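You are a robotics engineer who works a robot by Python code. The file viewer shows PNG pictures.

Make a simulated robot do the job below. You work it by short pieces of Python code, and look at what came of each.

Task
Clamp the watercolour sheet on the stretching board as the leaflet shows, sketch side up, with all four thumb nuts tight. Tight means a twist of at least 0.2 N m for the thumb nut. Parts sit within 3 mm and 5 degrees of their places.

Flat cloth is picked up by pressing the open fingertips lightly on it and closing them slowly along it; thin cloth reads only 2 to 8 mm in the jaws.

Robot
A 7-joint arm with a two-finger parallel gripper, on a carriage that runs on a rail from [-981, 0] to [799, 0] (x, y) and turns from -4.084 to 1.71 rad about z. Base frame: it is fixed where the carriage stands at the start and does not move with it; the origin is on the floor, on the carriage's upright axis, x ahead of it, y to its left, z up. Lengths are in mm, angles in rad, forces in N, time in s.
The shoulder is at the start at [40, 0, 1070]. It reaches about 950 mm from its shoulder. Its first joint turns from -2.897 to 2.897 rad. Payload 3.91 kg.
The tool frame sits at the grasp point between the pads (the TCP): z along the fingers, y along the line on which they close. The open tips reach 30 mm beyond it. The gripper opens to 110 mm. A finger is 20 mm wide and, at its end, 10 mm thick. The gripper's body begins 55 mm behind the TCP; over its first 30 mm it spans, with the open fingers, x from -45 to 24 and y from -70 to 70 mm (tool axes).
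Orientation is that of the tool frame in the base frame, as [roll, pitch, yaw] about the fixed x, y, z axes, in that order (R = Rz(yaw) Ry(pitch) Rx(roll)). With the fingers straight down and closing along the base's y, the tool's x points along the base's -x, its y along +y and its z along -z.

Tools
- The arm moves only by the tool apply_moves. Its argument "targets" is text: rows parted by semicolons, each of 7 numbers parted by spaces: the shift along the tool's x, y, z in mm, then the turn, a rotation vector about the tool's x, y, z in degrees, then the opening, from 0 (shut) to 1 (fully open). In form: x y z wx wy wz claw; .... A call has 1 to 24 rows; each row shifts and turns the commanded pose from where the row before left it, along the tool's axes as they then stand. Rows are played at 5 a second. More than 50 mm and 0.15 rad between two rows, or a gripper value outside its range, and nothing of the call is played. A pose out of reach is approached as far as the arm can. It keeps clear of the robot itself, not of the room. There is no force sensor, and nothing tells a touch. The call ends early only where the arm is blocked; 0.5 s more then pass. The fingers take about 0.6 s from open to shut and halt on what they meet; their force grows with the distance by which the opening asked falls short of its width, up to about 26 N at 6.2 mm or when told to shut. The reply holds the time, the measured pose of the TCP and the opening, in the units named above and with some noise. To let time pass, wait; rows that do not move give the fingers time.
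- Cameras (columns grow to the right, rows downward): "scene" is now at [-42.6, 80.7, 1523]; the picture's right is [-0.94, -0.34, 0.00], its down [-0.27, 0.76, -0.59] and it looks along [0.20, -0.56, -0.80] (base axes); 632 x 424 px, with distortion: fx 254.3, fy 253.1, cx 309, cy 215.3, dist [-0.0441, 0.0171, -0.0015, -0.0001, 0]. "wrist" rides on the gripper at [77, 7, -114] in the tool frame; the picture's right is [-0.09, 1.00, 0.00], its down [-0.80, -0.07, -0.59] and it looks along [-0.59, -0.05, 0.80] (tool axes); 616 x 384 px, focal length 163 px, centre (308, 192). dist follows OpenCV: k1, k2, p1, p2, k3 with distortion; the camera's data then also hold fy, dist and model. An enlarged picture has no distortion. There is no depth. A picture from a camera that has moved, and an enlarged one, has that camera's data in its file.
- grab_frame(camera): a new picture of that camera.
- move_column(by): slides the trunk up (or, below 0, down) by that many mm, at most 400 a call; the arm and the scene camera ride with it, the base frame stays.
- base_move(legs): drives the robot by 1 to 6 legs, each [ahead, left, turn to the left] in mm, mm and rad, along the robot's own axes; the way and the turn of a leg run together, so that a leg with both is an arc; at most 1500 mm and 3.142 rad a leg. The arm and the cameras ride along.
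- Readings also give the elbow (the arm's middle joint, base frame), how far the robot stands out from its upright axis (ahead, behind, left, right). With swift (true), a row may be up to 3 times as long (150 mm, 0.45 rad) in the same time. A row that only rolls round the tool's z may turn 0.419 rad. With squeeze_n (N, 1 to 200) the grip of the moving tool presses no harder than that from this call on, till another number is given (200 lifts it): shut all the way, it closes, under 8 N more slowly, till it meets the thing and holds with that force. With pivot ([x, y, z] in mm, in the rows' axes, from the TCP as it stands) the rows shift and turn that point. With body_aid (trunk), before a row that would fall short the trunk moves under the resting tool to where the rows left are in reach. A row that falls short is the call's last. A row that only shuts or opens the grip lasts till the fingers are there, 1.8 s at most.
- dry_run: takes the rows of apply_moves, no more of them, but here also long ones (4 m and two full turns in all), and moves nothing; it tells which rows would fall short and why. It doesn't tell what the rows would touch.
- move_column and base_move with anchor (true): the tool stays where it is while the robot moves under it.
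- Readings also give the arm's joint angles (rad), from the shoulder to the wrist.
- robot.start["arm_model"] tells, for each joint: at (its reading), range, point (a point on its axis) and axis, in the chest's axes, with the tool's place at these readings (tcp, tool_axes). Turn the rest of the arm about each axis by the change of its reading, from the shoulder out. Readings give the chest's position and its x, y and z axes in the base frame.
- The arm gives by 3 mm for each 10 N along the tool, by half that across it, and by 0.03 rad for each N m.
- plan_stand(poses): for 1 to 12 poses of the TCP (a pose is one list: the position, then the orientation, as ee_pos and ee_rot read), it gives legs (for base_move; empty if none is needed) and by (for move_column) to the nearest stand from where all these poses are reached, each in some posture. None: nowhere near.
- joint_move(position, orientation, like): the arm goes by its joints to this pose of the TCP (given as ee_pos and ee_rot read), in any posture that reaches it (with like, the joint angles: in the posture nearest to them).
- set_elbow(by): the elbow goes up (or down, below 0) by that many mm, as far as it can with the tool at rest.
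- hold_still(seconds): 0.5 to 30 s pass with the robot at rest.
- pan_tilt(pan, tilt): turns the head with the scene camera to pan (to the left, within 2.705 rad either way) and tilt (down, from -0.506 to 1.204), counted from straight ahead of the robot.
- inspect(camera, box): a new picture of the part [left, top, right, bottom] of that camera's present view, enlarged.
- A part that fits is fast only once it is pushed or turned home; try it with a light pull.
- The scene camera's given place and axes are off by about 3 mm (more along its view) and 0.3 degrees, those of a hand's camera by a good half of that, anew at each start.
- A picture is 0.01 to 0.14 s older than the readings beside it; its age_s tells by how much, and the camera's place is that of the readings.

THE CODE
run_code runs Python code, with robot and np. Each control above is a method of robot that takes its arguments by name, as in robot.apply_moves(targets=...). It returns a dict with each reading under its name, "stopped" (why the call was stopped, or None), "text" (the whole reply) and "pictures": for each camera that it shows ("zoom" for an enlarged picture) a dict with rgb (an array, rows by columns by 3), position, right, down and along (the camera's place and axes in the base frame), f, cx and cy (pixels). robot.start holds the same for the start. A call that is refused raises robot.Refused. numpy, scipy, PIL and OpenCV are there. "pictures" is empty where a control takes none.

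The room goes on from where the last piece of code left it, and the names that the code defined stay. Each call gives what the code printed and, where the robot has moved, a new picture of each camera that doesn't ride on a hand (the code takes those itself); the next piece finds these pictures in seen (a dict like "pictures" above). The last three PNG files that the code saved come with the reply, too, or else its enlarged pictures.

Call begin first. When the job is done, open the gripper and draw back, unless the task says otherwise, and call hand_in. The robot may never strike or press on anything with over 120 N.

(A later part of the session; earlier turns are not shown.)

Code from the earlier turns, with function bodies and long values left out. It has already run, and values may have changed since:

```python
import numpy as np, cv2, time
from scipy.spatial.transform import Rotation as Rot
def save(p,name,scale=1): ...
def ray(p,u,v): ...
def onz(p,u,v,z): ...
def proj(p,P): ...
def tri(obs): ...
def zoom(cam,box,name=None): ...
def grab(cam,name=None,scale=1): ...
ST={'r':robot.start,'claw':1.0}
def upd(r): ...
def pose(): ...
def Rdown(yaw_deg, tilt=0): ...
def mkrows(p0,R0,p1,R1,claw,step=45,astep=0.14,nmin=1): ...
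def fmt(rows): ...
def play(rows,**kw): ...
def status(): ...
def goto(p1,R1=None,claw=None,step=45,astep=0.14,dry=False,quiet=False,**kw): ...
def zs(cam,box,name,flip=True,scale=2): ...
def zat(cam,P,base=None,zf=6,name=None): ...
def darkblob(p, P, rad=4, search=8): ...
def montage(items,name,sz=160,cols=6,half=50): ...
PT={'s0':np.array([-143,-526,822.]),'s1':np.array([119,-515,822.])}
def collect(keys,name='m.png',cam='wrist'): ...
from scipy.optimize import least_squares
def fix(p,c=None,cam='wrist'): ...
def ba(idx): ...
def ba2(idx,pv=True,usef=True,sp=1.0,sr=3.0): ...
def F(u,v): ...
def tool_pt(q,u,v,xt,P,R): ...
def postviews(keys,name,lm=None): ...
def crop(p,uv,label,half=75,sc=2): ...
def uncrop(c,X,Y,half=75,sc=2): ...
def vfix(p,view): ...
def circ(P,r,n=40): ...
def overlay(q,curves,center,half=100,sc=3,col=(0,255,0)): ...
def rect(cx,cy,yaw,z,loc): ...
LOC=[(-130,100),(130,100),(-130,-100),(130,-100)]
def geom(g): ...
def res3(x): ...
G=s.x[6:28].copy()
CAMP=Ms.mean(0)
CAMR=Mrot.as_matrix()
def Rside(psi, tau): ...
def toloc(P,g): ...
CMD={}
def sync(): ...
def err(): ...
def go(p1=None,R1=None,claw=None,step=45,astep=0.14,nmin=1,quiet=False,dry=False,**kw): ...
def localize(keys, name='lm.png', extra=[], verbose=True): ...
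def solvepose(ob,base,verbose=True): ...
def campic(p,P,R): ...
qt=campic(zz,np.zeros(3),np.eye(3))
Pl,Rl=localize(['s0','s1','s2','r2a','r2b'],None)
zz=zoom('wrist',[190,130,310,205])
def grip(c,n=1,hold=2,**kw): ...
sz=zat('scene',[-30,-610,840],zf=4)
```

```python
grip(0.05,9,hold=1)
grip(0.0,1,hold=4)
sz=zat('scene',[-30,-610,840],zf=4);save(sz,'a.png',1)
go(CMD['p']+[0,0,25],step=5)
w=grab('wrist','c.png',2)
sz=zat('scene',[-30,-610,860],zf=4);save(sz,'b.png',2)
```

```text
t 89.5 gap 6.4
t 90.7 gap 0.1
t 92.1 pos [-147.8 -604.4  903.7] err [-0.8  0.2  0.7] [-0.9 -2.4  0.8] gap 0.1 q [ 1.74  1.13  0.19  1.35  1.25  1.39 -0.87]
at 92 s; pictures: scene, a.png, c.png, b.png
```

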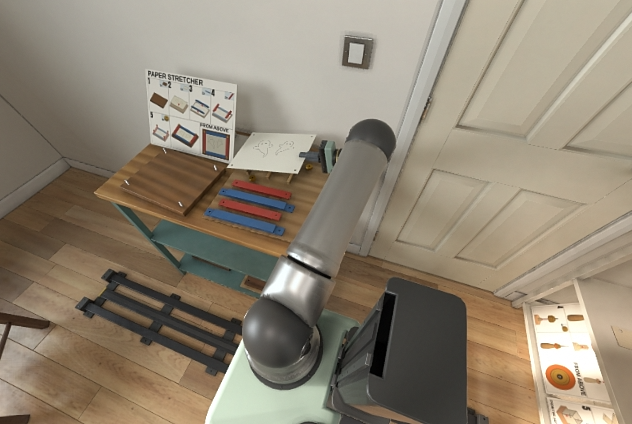

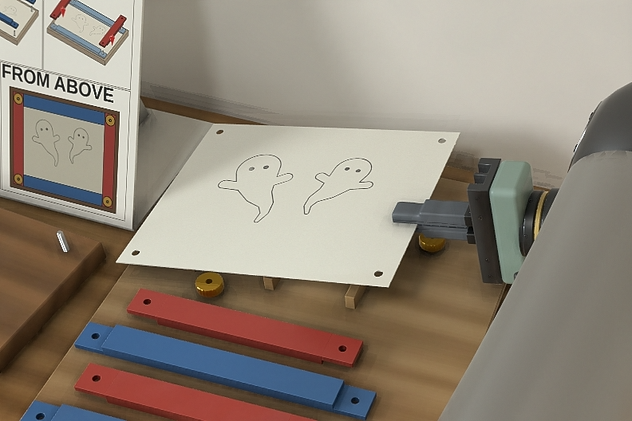

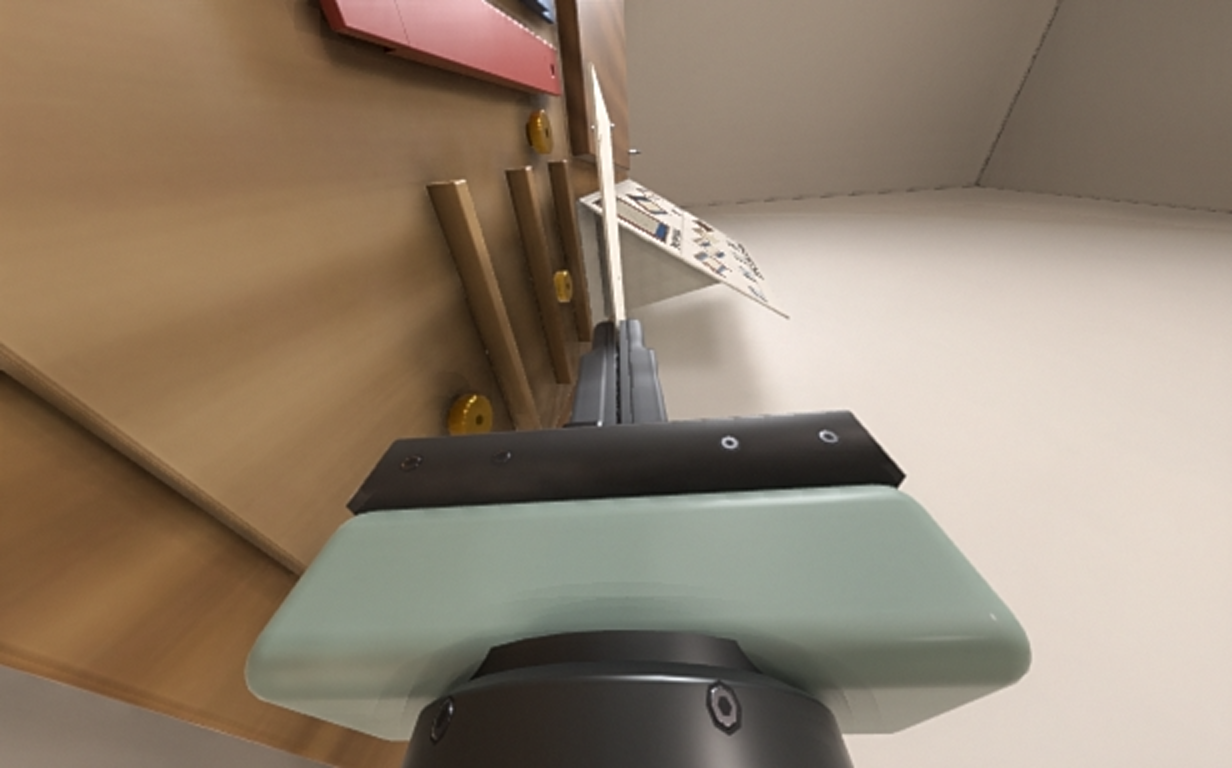

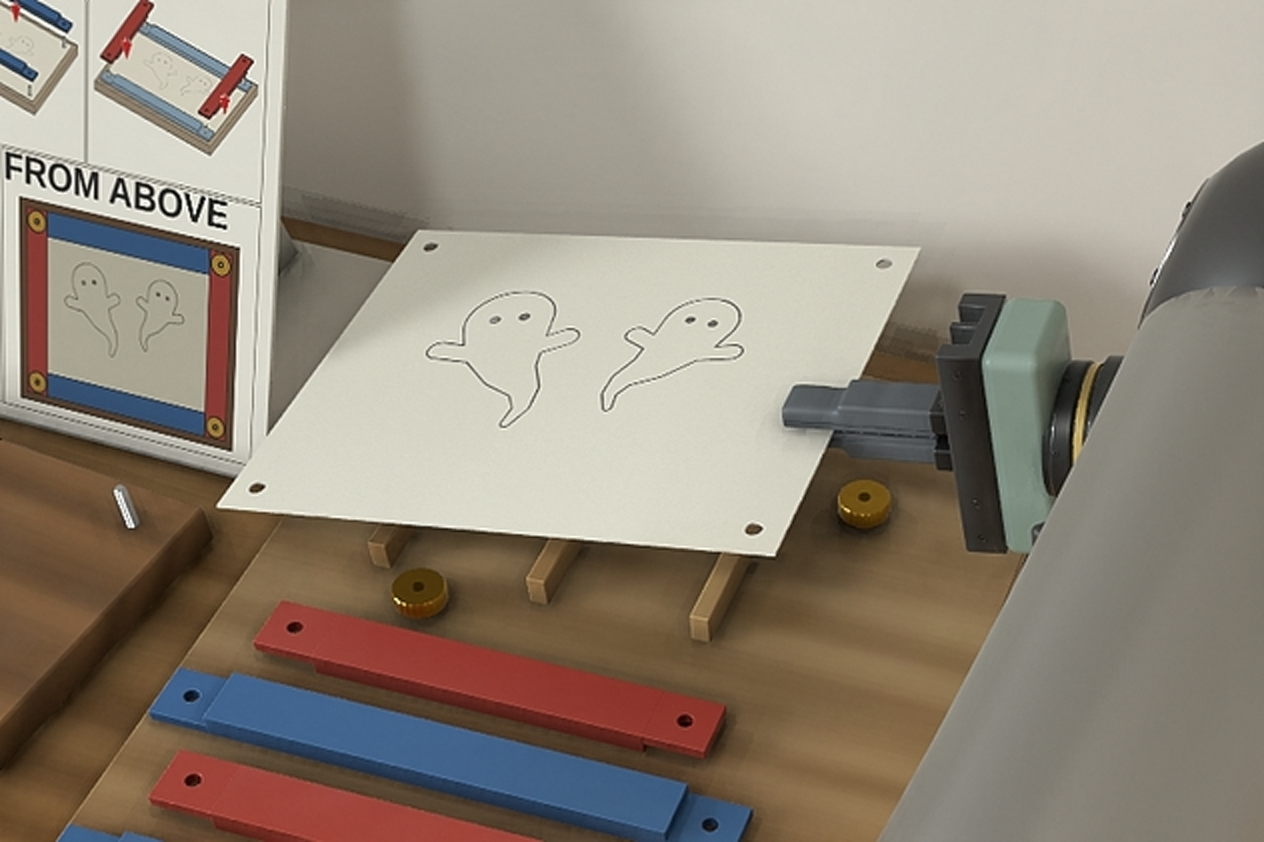

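```python
go([-165,-604,960],step=12)
go([-200,-480,960],Rside(-1,10),step=15)
go([-230,-370,960],Rside(-4.58,10),step=15)
w=grab('wrist','a.png',1)
```

```text
t 93.6 pos [-165.1 -603.3  959.3] err [-0.1  0.7 -0.7] [ 1.1 -1.3  1.8] gap 0.1 q [ 1.77  1.02  0.19  1.38  1.23  1.43 -0.81]
t 95.9 pos [-199.2 -480.3  959.4] err [ 0.8 -0.3 -0.6] [-1.  -2.3  1.7] gap 0.1 q [ 1.89  0.8   0.17  1.91  1.27  1.39 -1.11]
t 98.0 pos [-229.5 -369.1  960.6] err [0.5 0.9 0.6] [-6.   0.2 -1.9] gap 0.1 q [ 2.01  0.67  0.14  2.28  1.26  1.37 -1.36]
at 98 s; pictures: scene, a.png
```

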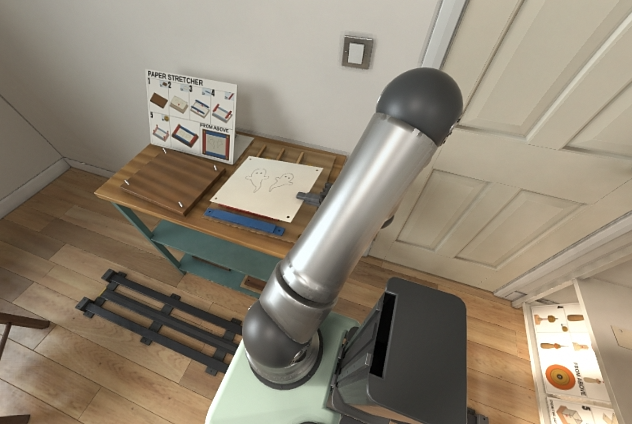

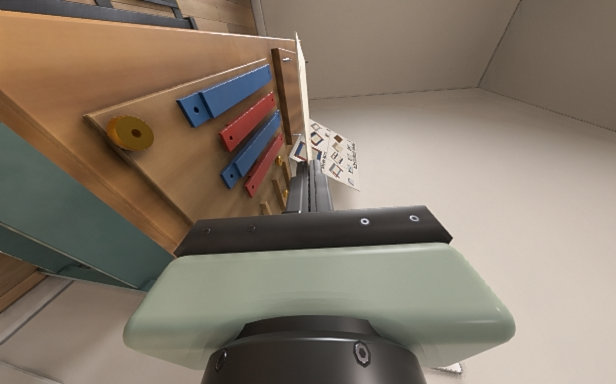

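```python
def drive(dx):
    p0,R0=pose();c0=np.array(ST['r']['chest position'])
    e=err()
    r=upd(robot.base_move(legs=[[dx,0,0]]));print(r['stopped'],r['ee_pos'],r['ee_rot'],r['robot x, y, heading'],r['chest position'],r['chest axes'][0],r['finger_gap'])
    sync();CMD['p']=CMD['p']-e[0];CMD['R']=Rot.from_rotvec(-e[1]/1000).as_matrix()@CMD['R']
    return r
drive(425)
upd(robot.pan_tilt(pan=-1.0,tilt=0.9))
sz=zat('scene',[330,-410,880],zf=3);save(sz,'b.png',2)
```

```text
None [197.5, -371.5, 960.8] [1.742, 0.003, 1.488] [77.6, 4.7, -0.007] [75.9, -0.4, 1065.4] [1.0, -0.0078, 0.0] 0.1
at 102 s; pictures: scene, b.png
```

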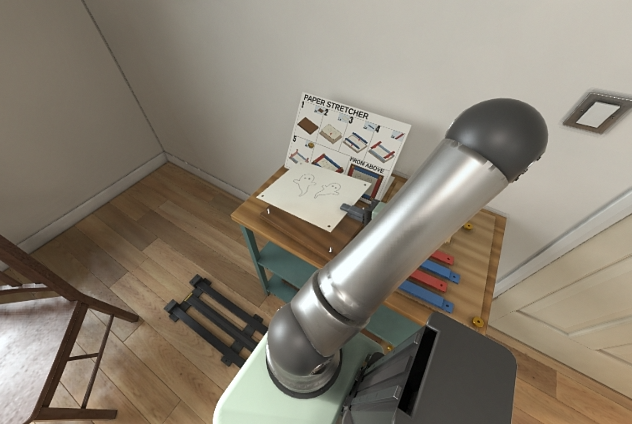

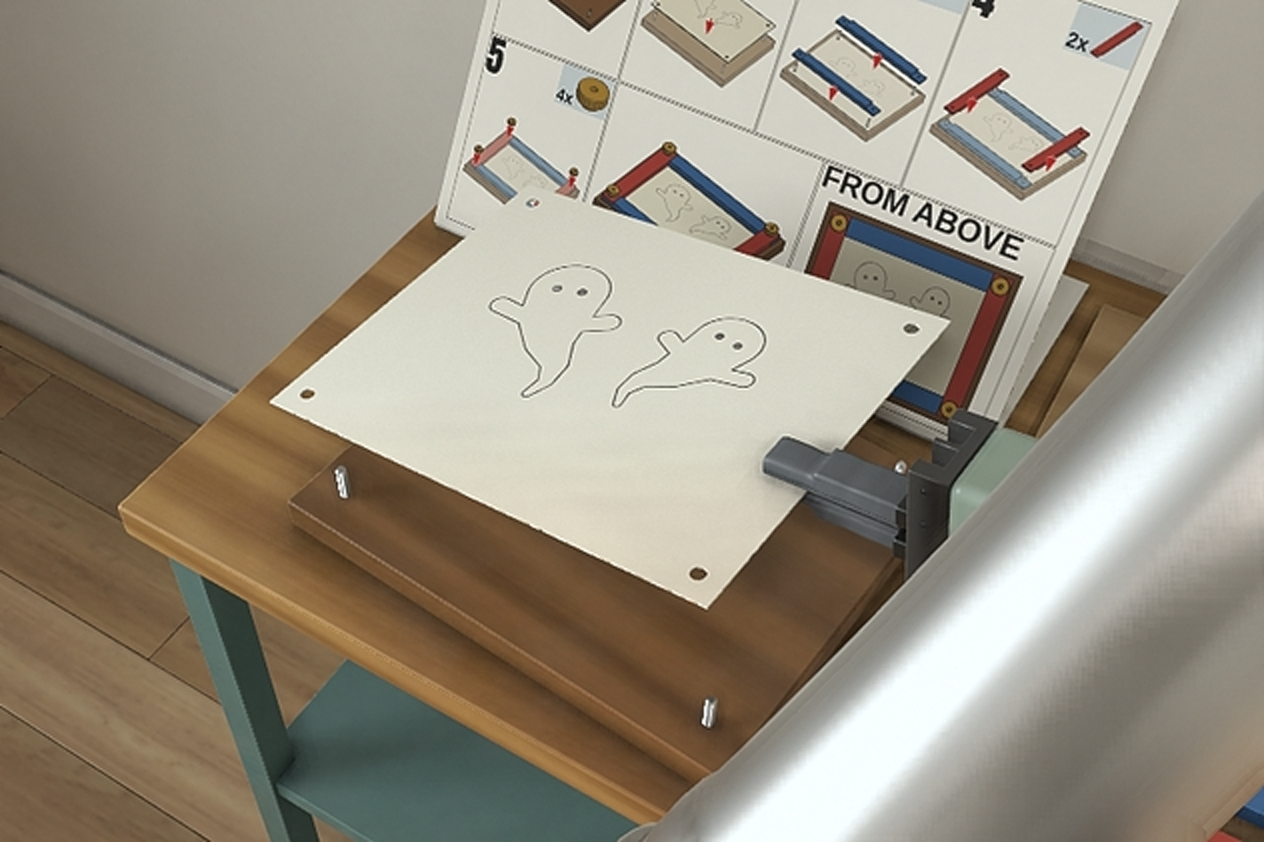

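```python
def lightblob(p,uv0,rpx,search=1.0):
    # blob that differs from the (light) sheet colour around it
    R=int(rpx*2.2+4);im=p['rgb'].astype(np.float32);u,v=int(round(uv0[0])),int(round(uv0[1]))
    l,t=max(u-R,0),max(v-R,0);sub=cv2.GaussianBlur(im[t:v+R+1,l:u+R+1],(0,0),0.6)
    bg=np.percentile(sub.reshape(-1,3),65,axis=0);d=np.linalg.norm(sub-bg,axis=2)
    yy,xx=np.mgrid[:d.shape[0],:d.shape[1]];near=np.hypot(xx+l-uv0[0],yy+t-uv0[1])<rpx*0.8
    th=max(np.percentile(d[near],60)*0.5,12)
    n,lab,st,ce=cv2.connectedComponentsWithStats((d>th).astype(np.uint8))
    cnt=np.bincount(lab[near],minlength=n);cnt[0]=0
    if cnt.max()==0: return None
    m=(lab==cnt.argmax());mm=np.zeros(d.shape,np.uint8);cv2.fillConvexPoly(mm,cv2.convexHull(np.argwhere(m)[:,::-1].astype(np.int32)),1)
    M=cv2.moments(mm);return np.array([M['m10']/M['m00']+l,M['m01']/M['m00']+t])
def pnp_rigid(ob,X0,R0):
    def get(x): return X0+x[:3],Rot.from_rotvec(x[3:]/1000).as_matrix()@R0
    def res(x):
        X,R=get(x);return np.concatenate([(proj(p,X+R@L)-uv) for L,p,uv in ob])
    s=least_squares(res,np.zeros(6));return (*get(s.x),s.fun)
HL=[np.array([a,b,0.]) for a,b in LOC];CL=[np.array([np.sign(a)*145,np.sign(b)*115,0.]) for a,b in LOC]
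R_s0=Rot.from_euler('zy',[0,10],degrees=True).as_matrix();R_s0=Rot.from_euler('z',-4.6,degrees=True).as_matrix()@R_s0
ob=[(HL[i],sz,np.array(uv)/2-.25) for i,uv in enumerate([(698,574),(307,394),(911,328),(533,203)])]
Xs,Rs,f=pnp_rigid(ob,np.array([333,-408,930.]),R_s0);print(Xs,Rot.from_matrix(Rs).as_euler('xyz',degrees=True),f)
base=grab('scene');items=[];SO=[]
for i in range(4):
    H=Xs+Rs@HL[i];p=zat('scene',H,base);uv=lightblob(p,proj(p,H),6);items.append((p,uv,'h%d'%i));SO.append((HL[i],p,uv))
PZ={}
for k in ['p0','p1','p2','b1a','r1a','b2a']:
    p=zat('scene',PT[k],base);PZ[k]=(p,np.round(proj(p,PT[k])));items.append((p,PZ[k][1],k))
montage(items,'a.png',sz=246,cols=5,half=20)
Xs,Rs,f=pnp_rigid(SO,Xs,Rs);print(Xs,Rot.from_matrix(Rs).as_euler('xyz',degrees=True),f)
w=grab('wrist');zz=zoom('wrist',[240,0,380,130]);save(np.rot90(zz['rgb'],1).copy(),'b.png',2)
```

```text
[ 339.73 -395.24  937.59] [-0.09  9.99 -4.82] [-0.13 -0.1   0.17  0.07  0.21  0.12 -0.26 -0.08]
[ 339.9  -395.36  937.17] [-0.03  9.9  -4.75] [ 0.    0.05  0.01 -0.05 -0.   -0.05 -0.01  0.05]
at 102 s; pictures: a.png, b.png
```

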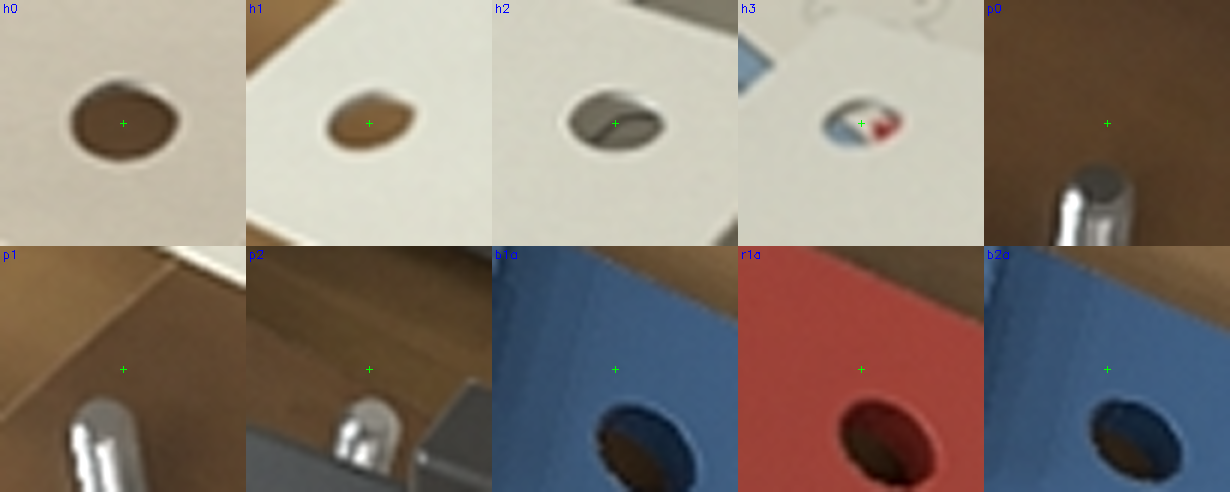

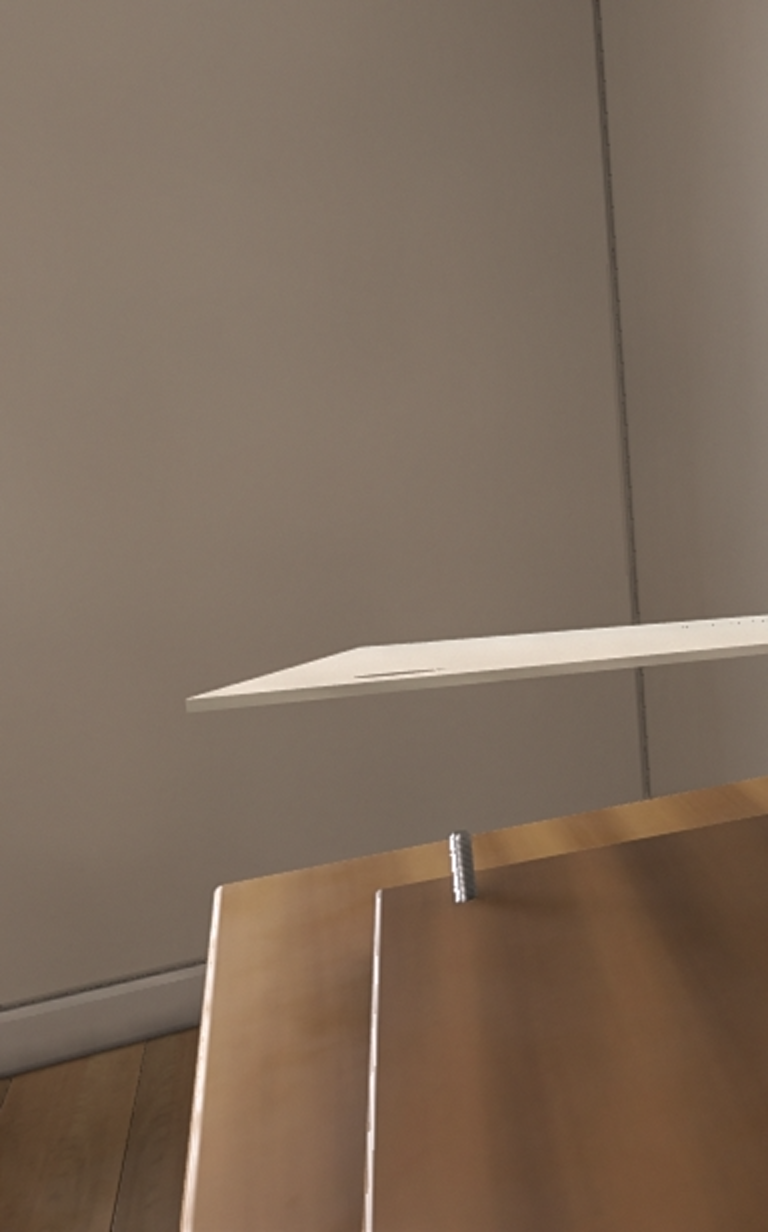

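```python
LMS=[]
for k,(X,Y) in {'p0':(118,183),'p1':(103,168),'p2':(124,166),'b1a':(155,204),'r1a':(149,199),'b2a':(152,196)}.items():
    p,c=PZ[k];uv=c+(np.array([X,Y])-122.5)/6
    if k[0]!='p':
        b=darkblob(p,onz(p,*uv,PT[k][2]));print(k,b[0]-uv);uv=b[0]
    LMS.append((PT[k],p,uv))
def rotuv(X,Y): return np.array([615-(Y-.5)/2,(X-.5)/2])
def mmres(q,X,uv):
    D=X-q['position'];z=D@q['along'];return np.array([D@q['right'],D@q['down']])-(uv-[q['cx'],q['cy']])/q['f']*z
def joint(LMS,SO,WL,WS,Xs,Rs,c0=np.zeros(6),cw=np.array([3,3,4,5,5,5.])):
    P0,R0=pose();base=grab('wrist');q=fix(base);Rc=np.stack([q['right'],q['down'],q['along']],1)@CAMR.T;Pc=q['position']-Rc@CAMP
    def get(x): return Xs+x[6:9],Rot.from_rotvec(x[9:12]/1000).as_matrix()@Rs,P0+x[12:15],Rot.from_rotvec(x[15:18]/1000).as_matrix()@R0
    def res(x):
        X,R,P,Rt=get(x);o=[]
        for L,p,uv in LMS:o.append(mmres(fix(p,x[:6]),L,uv)/0.2)
        for L,p,uv in SO:o.append(mmres(fix(p,x[:6]),X+R@(L-[0,0,0.4]),uv)/0.12)
        for L,p,uv in WL:o.append(mmres(campic(p,P,Rt),L,uv)/0.25)
        for L,p,uv in WS:o.append(mmres(campic(p,P,Rt),X+R@L,uv)/0.25)
        return np.concatenate(o+[(x[:6]-c0)/cw,x[12:15]/0.6,x[15:18]/1.2,(P-Pc)/0.6,Rot.from_matrix(Rt@Rc.T).as_rotvec()*1000/1.2])
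    s=least_squares(res,np.r_[c0,np.zeros(12)]);X,R,P,Rt=get(s.x)
    C=np.linalg.inv(s.jac.T@s.jac)
    print('scene cal',s.x[:6],'tcp corr',s.x[12:]);print('res',s.fun[:-18].round(1))
    print('sheet',X,Rot.from_matrix(R).as_euler('xyz',degrees=True),'sd',np.sqrt(np.diag(C))[6:12])
    print('in hand',Rt.T@(X-P),(Rt.T@R).round(4)*100)
    for i in range(4): print('hole',i,'minus post',X+R@HL[i]-PT['p%d'%i])
    return s.x[:6],X,R,P,Rt
WL=[(PT['p1'],zz,rotuv(459,832))]
WS=[(CL[0],zz,rotuv(187,698)),(CL[1],zz,rotuv(360,647)),(HL[0],zz,rotuv(398,673))]
cs,Xs,Rs,Pt,Rt=joint(LMS,SO,WL,WS,Xs,Rs)
```

```text
b1a [-0.42  0.62]
r1a [-0.48  0.03]
b2a [-0.37  0.03]
scene cal [ 0.25 -4.54  6.23  0.03  0.88 -0.97] tcp corr [-0.27 -0.51 -0.63 -0.39  0.76 -1.13]
res [ 0.1  0.6 -1.4 -0.2  1.1  0.6 -0.6 -0.3  0.3  0.2  0.2 -0.4 -0.1 -0.1  0.6 -0.3 -0.4 -0.3  0.1  0.3  0.1  1.4 -0.5 -0.9  0.3 -0.4 -0.1  0.7]
sheet [ 343.31 -402.3   935.36] [-0.09  9.96 -4.75] sd [0.18 0.18 0.23 1.46 0.9  0.63]
in hand [-19.72   0.29 149.99] [[  0.07 100.    -0.18]
 [ -0.19   0.18 100.  ]
 [100.    -0.07   0.19]]
hole 0 minus post [ 12.59   6.12 109.23]
hole 1 minus post [ 8.62  5.69 64.26]
hole 2 minus post [ 12.06   6.16 109.53]
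hole 3 minus post [ 8.09  5.73 64.56]
at 102 s; pictures: none, as the robot has not moved
```

```python
def sheet_goal(phi,h,dxy=(0,0)):
    R=Rot.from_euler('z',G[2],degrees=True).as_matrix()@Rot.from_euler('y',phi,degrees=True).as_matrix()
    m=(PT['p1']+PT['p3'])/2+[dxy[0],dxy[1],h];return m-R@np.array([130,0,0.]),R
def move_obj(X,R,X1,R1,**kw):
    # move the command by the rigid motion that takes the held thing from (X,R) to (X1,R1)
    dR=R1@R.T;return go(X1+dR@(CMD['p']-X),dR@CMD['R'],**kw)
X1,R1=sheet_goal(11,30);move_obj(Xs,Rs,X1,R1,step=10)
X2,R2=sheet_goal(11,7);move_obj(X1,R1,X2,R2,step=6);Xs,Rs=X2,R2
def look_sheet(Xs,Rs,lms=['p0','p1','b1a','r1a','b2a']):
    upd(robot.hold_still(seconds=0.5))
    base=grab('scene');items=[];SO=[];PZ={}
    for i in range(4):
        H=Xs+Rs@HL[i];p=zat('scene',H,base);uv=lightblob(p,proj(fix(p,cs),H),6)
        if uv is None: continue
        items.append((p,uv,'h%d'%i));SO.append((HL[i],p,uv))
    for k in lms:
        p=zat('scene',PT[k],base);PZ[k]=(p,np.round(proj(fix(p,cs),PT[k])));items.append((p,PZ[k][1],k))
    montage(items,'a.png',sz=246,cols=5,half=20);print(base['position'])
    return SO,PZ
SO,PZ=look_sheet(Xs,Rs)
zz=zoom('wrist',[240,0,380,130]);save(np.rot90(zz['rgb'],1).copy(),'b.png',2)
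sz=zat('scene',[330,-410,880],zf=4);save(sz,'c.png',2)
```

```text
t 103.2 pos [ 188.6 -377.1  930.3] err [-0.83  1.88 -0.53] [-7.7 -1.9 -3.4] gap 0.1 q [ 2.01  0.75  0.12  2.23  1.25  1.35 -1.39]
t 104.4 pos [ 190.2 -376.5  908.1] err [0.77 2.48 0.27] [-7.  -5.  -3.4] gap 0.1 q [ 2.    0.81  0.11  2.21  1.25  1.34 -1.43]
[  50.    86.5 1520. ]
at 105 s; pictures: scene, a.png, b.png, c.png
```

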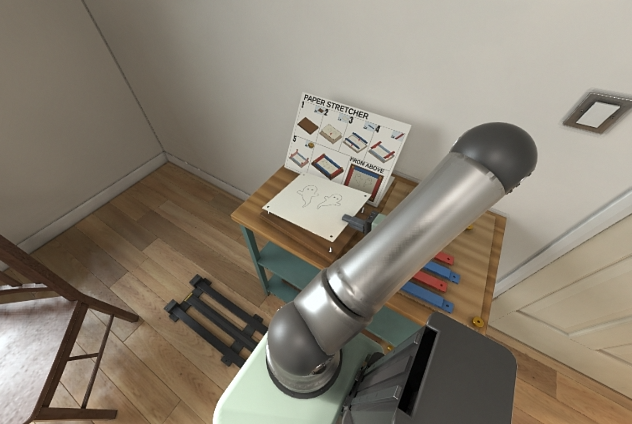

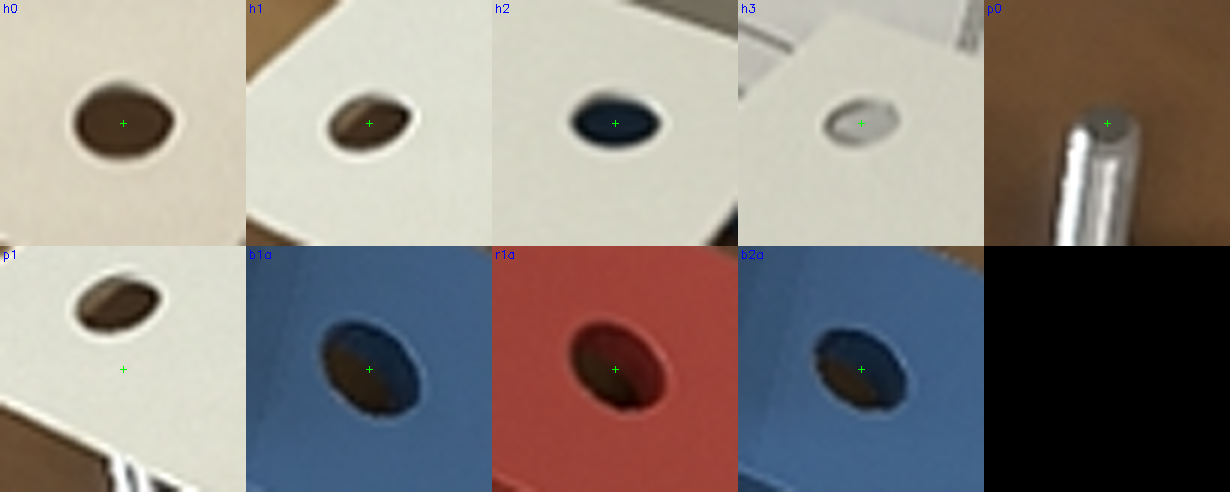

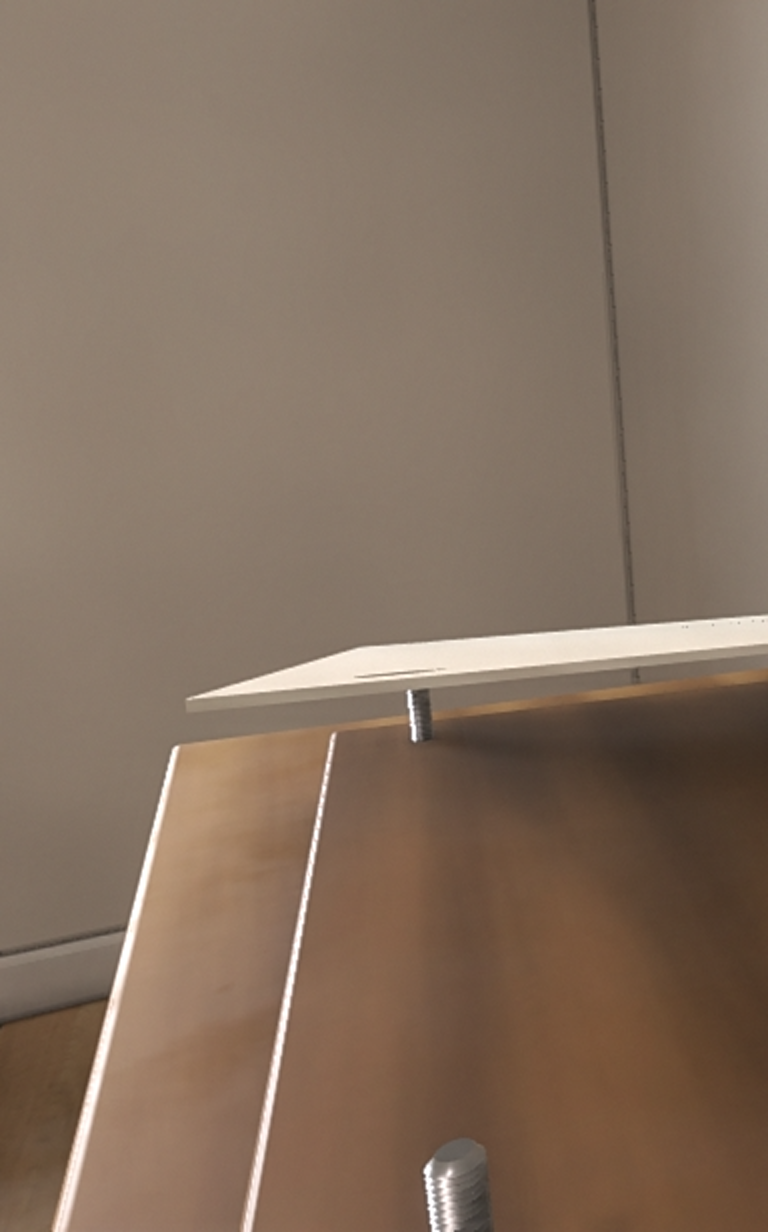

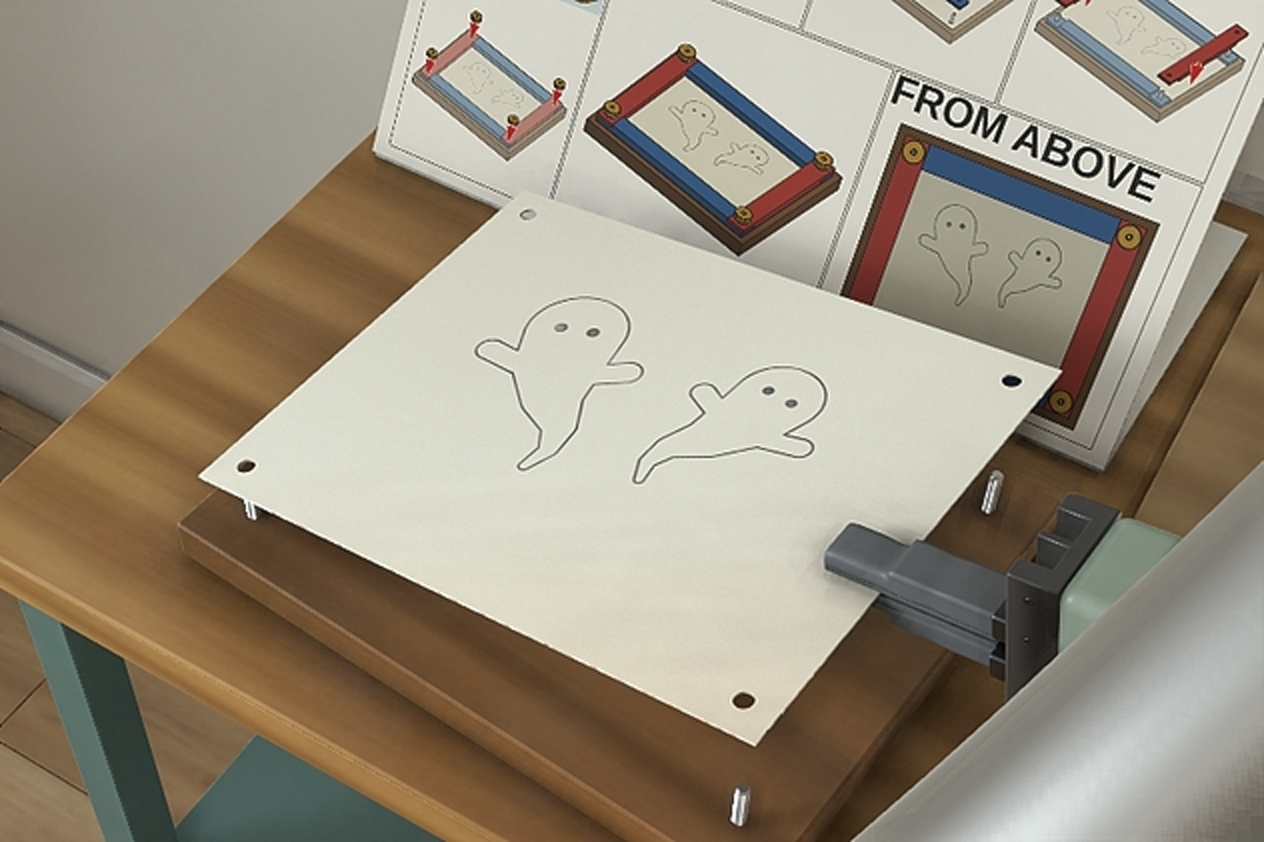

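```python
REF=LMS[0][1]
def toref(p):
    q=dict(p)
    for a in('position','right','down','along'):q[a]=REF[a]
    return q
print(REF['position'],REF['along']*1000,SO[0][1]['position'],SO[0][1]['along']*1000)
def checkref():
    for k in ['b1a','r1a','b2a']:
        p=toref(PZ[k][0]);b=darkblob(fix(p,cs),PT[k]);print(k,mmres(fix(p,cs),PT[k],b[0]),end=' ')
    print()
checkref()
p=toref(zat('scene',PT['p2']));c=np.round(proj(fix(p,cs),PT['p2']));montage([(p,c,'p2')],'a.png',sz=246,cols=1,half=20);print(proj(fix(p,cs),PT['p2'])-c)
SO=[(L,toref(p),uv) for L,p,uv in SO]
WL=[(PT['p0'],zz,rotuv(456,1151)),(PT['p1']*[1,1,0]+[0,0,824.2],zz,rotuv(421,739))]
WS=[(CL[0],zz,rotuv(187,698)),(CL[1],zz,rotuv(360,647)),(HL[0],zz,rotuv(398,673))]
cs,Xs,Rs,Pt,Rt=joint(LMS,SO,WL,WS,Xs,Rs)
```

```text
[  50.    86.5 1520. ] [ 331.1 -524.6 -784.3] [  50.    86.5 1520. ] [ 331.1 -524.6 -784.3]
b1a [-0.13 -0.07] r1a [ 0.03 -0.02] b2a [-0.08 -0.15] 
[-0.38  0.46]
scene cal [-0.66 -4.16  6.51  0.45  1.98 -1.2 ] tcp corr [ 0.11 -0.11  0.44 -0.02 -1.83 -1.11]
res [ 0.4  0.6 -1.9 -0.4  0.9  0.8 -0.3 -0.4  0.5  0.2  0.  -0.3  0.  -0.   0.7 -0.2 -1.1 -0.3  0.6  0.2  0.2 -1.   0.4  2.3 -0.5 -0.9  0.4 -0.8 -0.
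  0.9]
sheet [ 335.29 -408.86  881.21] [-0.07 10.78 -4.78] sd [0.15 0.15 0.22 1.5  0.9  0.61]
in hand [-19.72   0.35 149.68] [[  0.11 100.    -0.15]
 [ -0.18   0.15 100.  ]
 [100.    -0.1    0.18]]
hole 0 minus post [ 4.96 -0.41 56.95]
hole 1 minus post [ 0.31 -0.93  8.31]
hole 2 minus post [ 4.31 -0.36 57.18]
hole 3 minus post [-0.34 -0.88  8.54]
at 105 s; pictures: a.png
```

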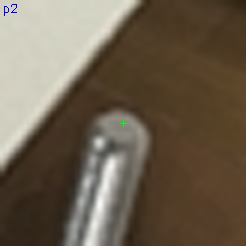

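```python
X2,R2=sheet_goal(11,3.5);move_obj(Xs,Rs,X2,R2,step=2);Xs,Rs=X2,R2
SO,PZ=look_sheet(Xs,Rs);checkref()
zz=zoom('wrist',[240,0,380,130]);save(np.rot90(zz['rgb'],1).copy(),'b.png',2)
SO=[(L,toref(p),uv) for L,p,uv in SO]
WS=[(CL[0],zz,rotuv(187,698)),(CL[1],zz,rotuv(360,647)),(HL[0],zz,rotuv(398,673))]
_=joint(LMS,SO,[],WS,Xs,Rs)
```

```text
t 105.8 pos [ 189.4 -376.9  903.7] err [-0.11  2.14 -0.27] [-5.4  4.1 -1.6] gap 0.1 q [ 2.    0.82  0.11  2.21  1.25  1.33 -1.43]
[  50.    86.5 1520. ]
b1a [-0.1  -0.09] r1a [ 0.05 -0.01] b2a [-0.15 -0.18] 
scene cal [ 0.02 -3.61  6.19  1.06  1.12 -1.36] tcp corr [-0.34 -0.13  0.69 -0.41 -0.48 -0.43]
res [ 0.1  0.1 -1.3 -0.6  1.1  0.9 -0.5 -0.4  0.4  0.1  0.1 -0.2 -0.2 -0.   0.7  0.  -0.3 -0.2 -0.1  0.2 -0.4 -0.7  0.6 -0.1  0.1  0.6]
sheet [ 335.   -408.    875.42] [ 0.02 11.37 -4.41] sd [0.17 0.24 0.33 1.66 0.93 0.65]
in hand [-19.73   0.45 150.52] [[  0.04 100.    -0.07]
 [ -0.17   0.07 100.  ]
 [100.    -0.04   0.17]]
hole 0 minus post [ 4.25 -0.34 52.61]
hole 1 minus post [-0.78  0.83  1.38]
hole 2 minus post [ 4.83 -0.39 52.54]
hole 3 minus post [-0.19  0.79  1.3 ]
at 106 s; pictures: scene, a.png, b.png
```

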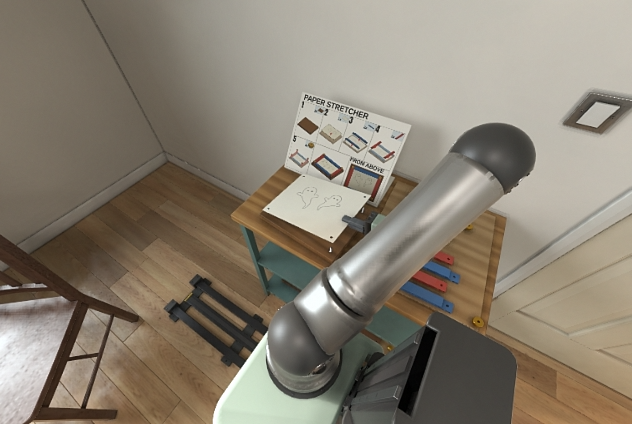

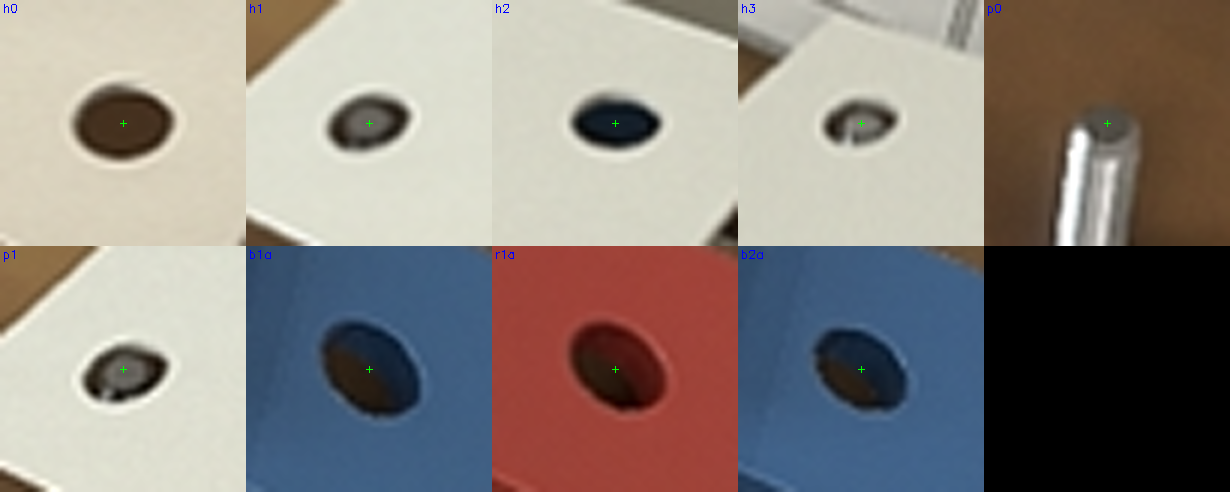

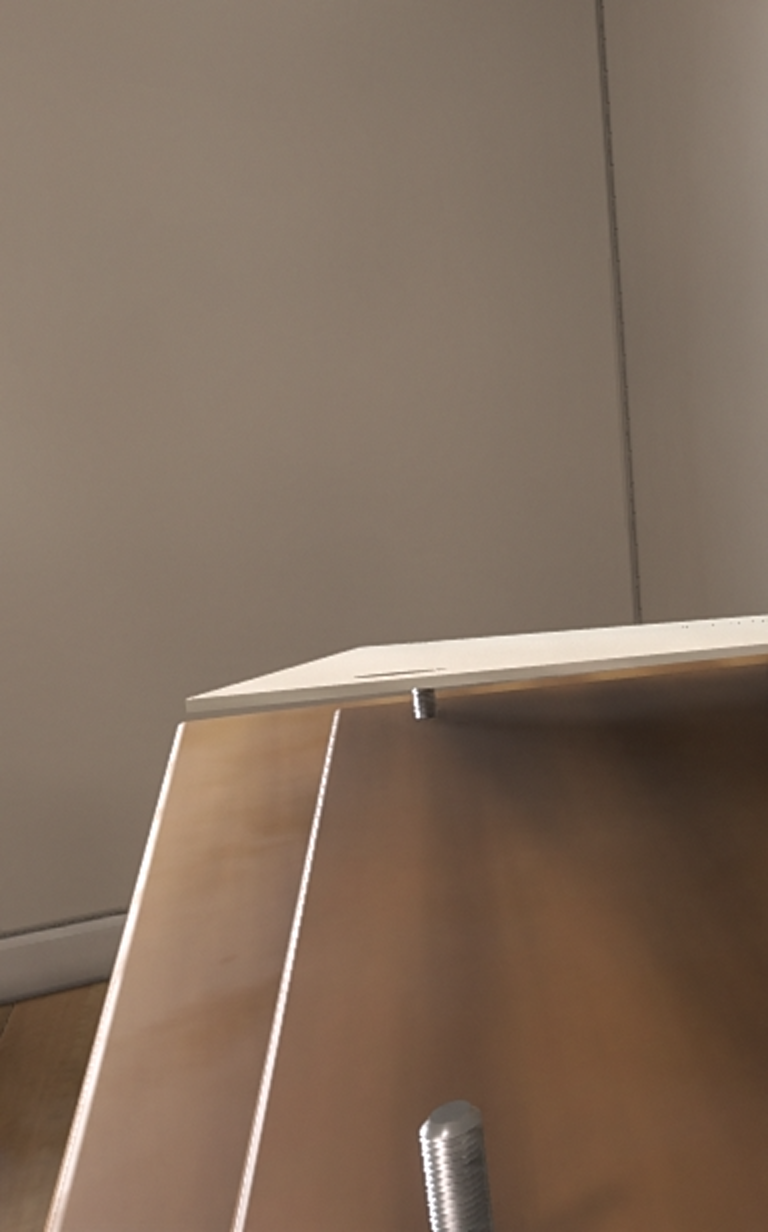

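```python
cs,Xs,Rs,Pt,Rt=_
go(CMD['p']+[0.4,-0.6,-1.5]);go(CMD['p']+[0,0,-4.5],step=1.5);Xs=Xs+[0.4,-0.6,-6]
SO,PZ=look_sheet(Xs,Rs)
zz=zoom('wrist',[240,0,380,130]);save(np.rot90(zz['rgb'],1).copy(),'b.png',2)
```

```text
t 106.7 pos [ 190.4 -377.9  902.6] err [0.49 1.74 0.13] [-5.4  4.1 -1.6] gap 0.1 q [ 2.    0.83  0.11  2.2   1.25  1.33 -1.44]
t 107.8 pos [ 190.6 -378.8  897.1] err [ 0.69  0.84 -0.87] [-5.4  4.1 -1.6] gap 0.1 q [ 2.    0.84  0.11  2.2   1.25  1.33 -1.44]
[  50.    86.5 1520. ]
at 108 s; pictures: scene, a.png, b.png
```

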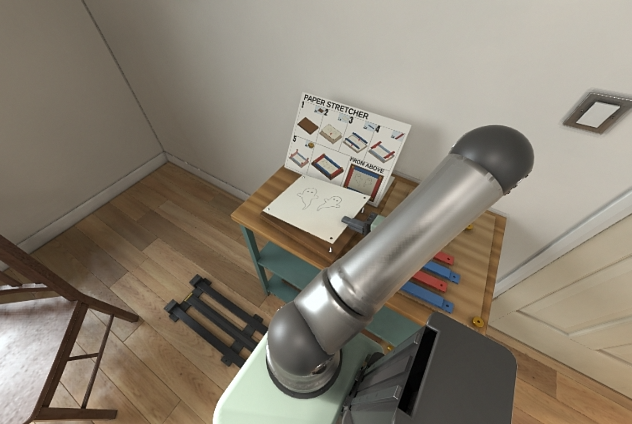

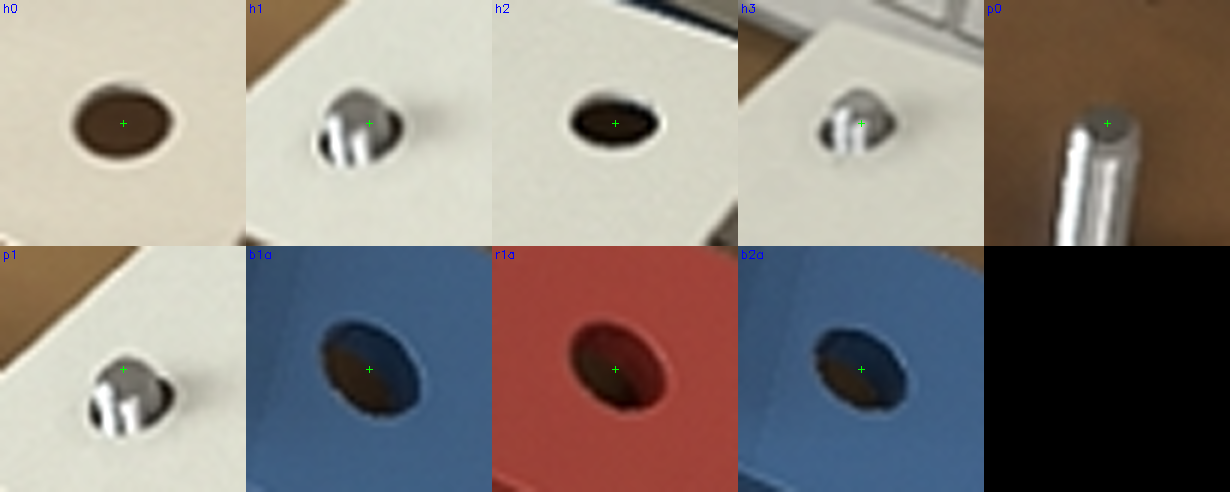

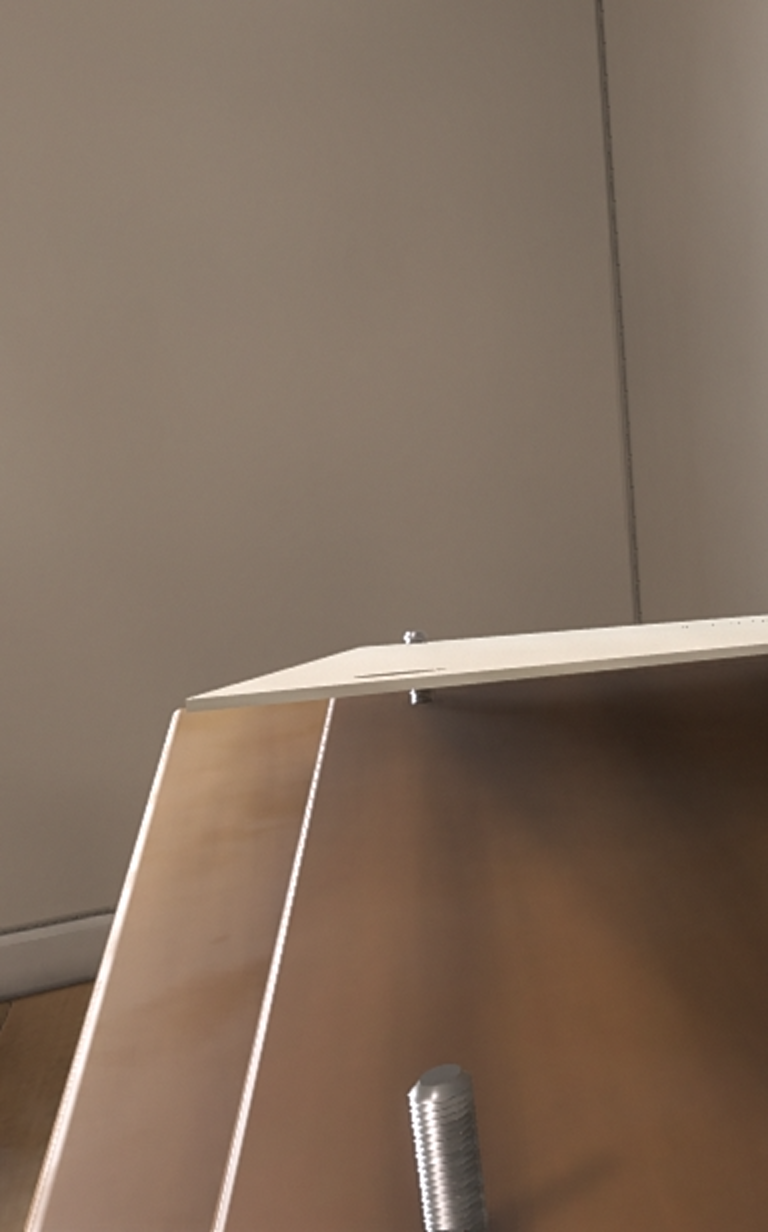

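```python
go(CMD['p']+[0,0,-14.5],step=2);Xs=Xs+[0,0,-14.5]
SO,PZ=look_sheet(Xs,Rs);checkref()
zz=zoom('wrist',[240,0,380,130]);save(np.rot90(zz['rgb'],1).copy(),'b.png',2)
sz=zat('scene',[330,-410,850],zf=4);save(sz,'c.png',2)
SO=[(L,toref(p),uv) for L,p,uv in SO if L[0]<0]
WS=[(CL[0],zz,rotuv(187,698)),(CL[1],zz,rotuv(360,647)),(HL[0],zz,rotuv(398,673))]
```

```text
t 110.2 pos [ 189.4 -378.5  884.1] err [-0.51  1.14  0.63] [-5.4  4.1 -1.6] gap 0.1 q [ 2.    0.88  0.1   2.19  1.25  1.32 -1.47]
[  50.    86.5 1520. ]
b1a [-0.11 -0.08] r1a [ 0.03 -0.02] b2a [-0.18 -0.14]
at 111 s; pictures: scene, a.png, b.png, c.png
```

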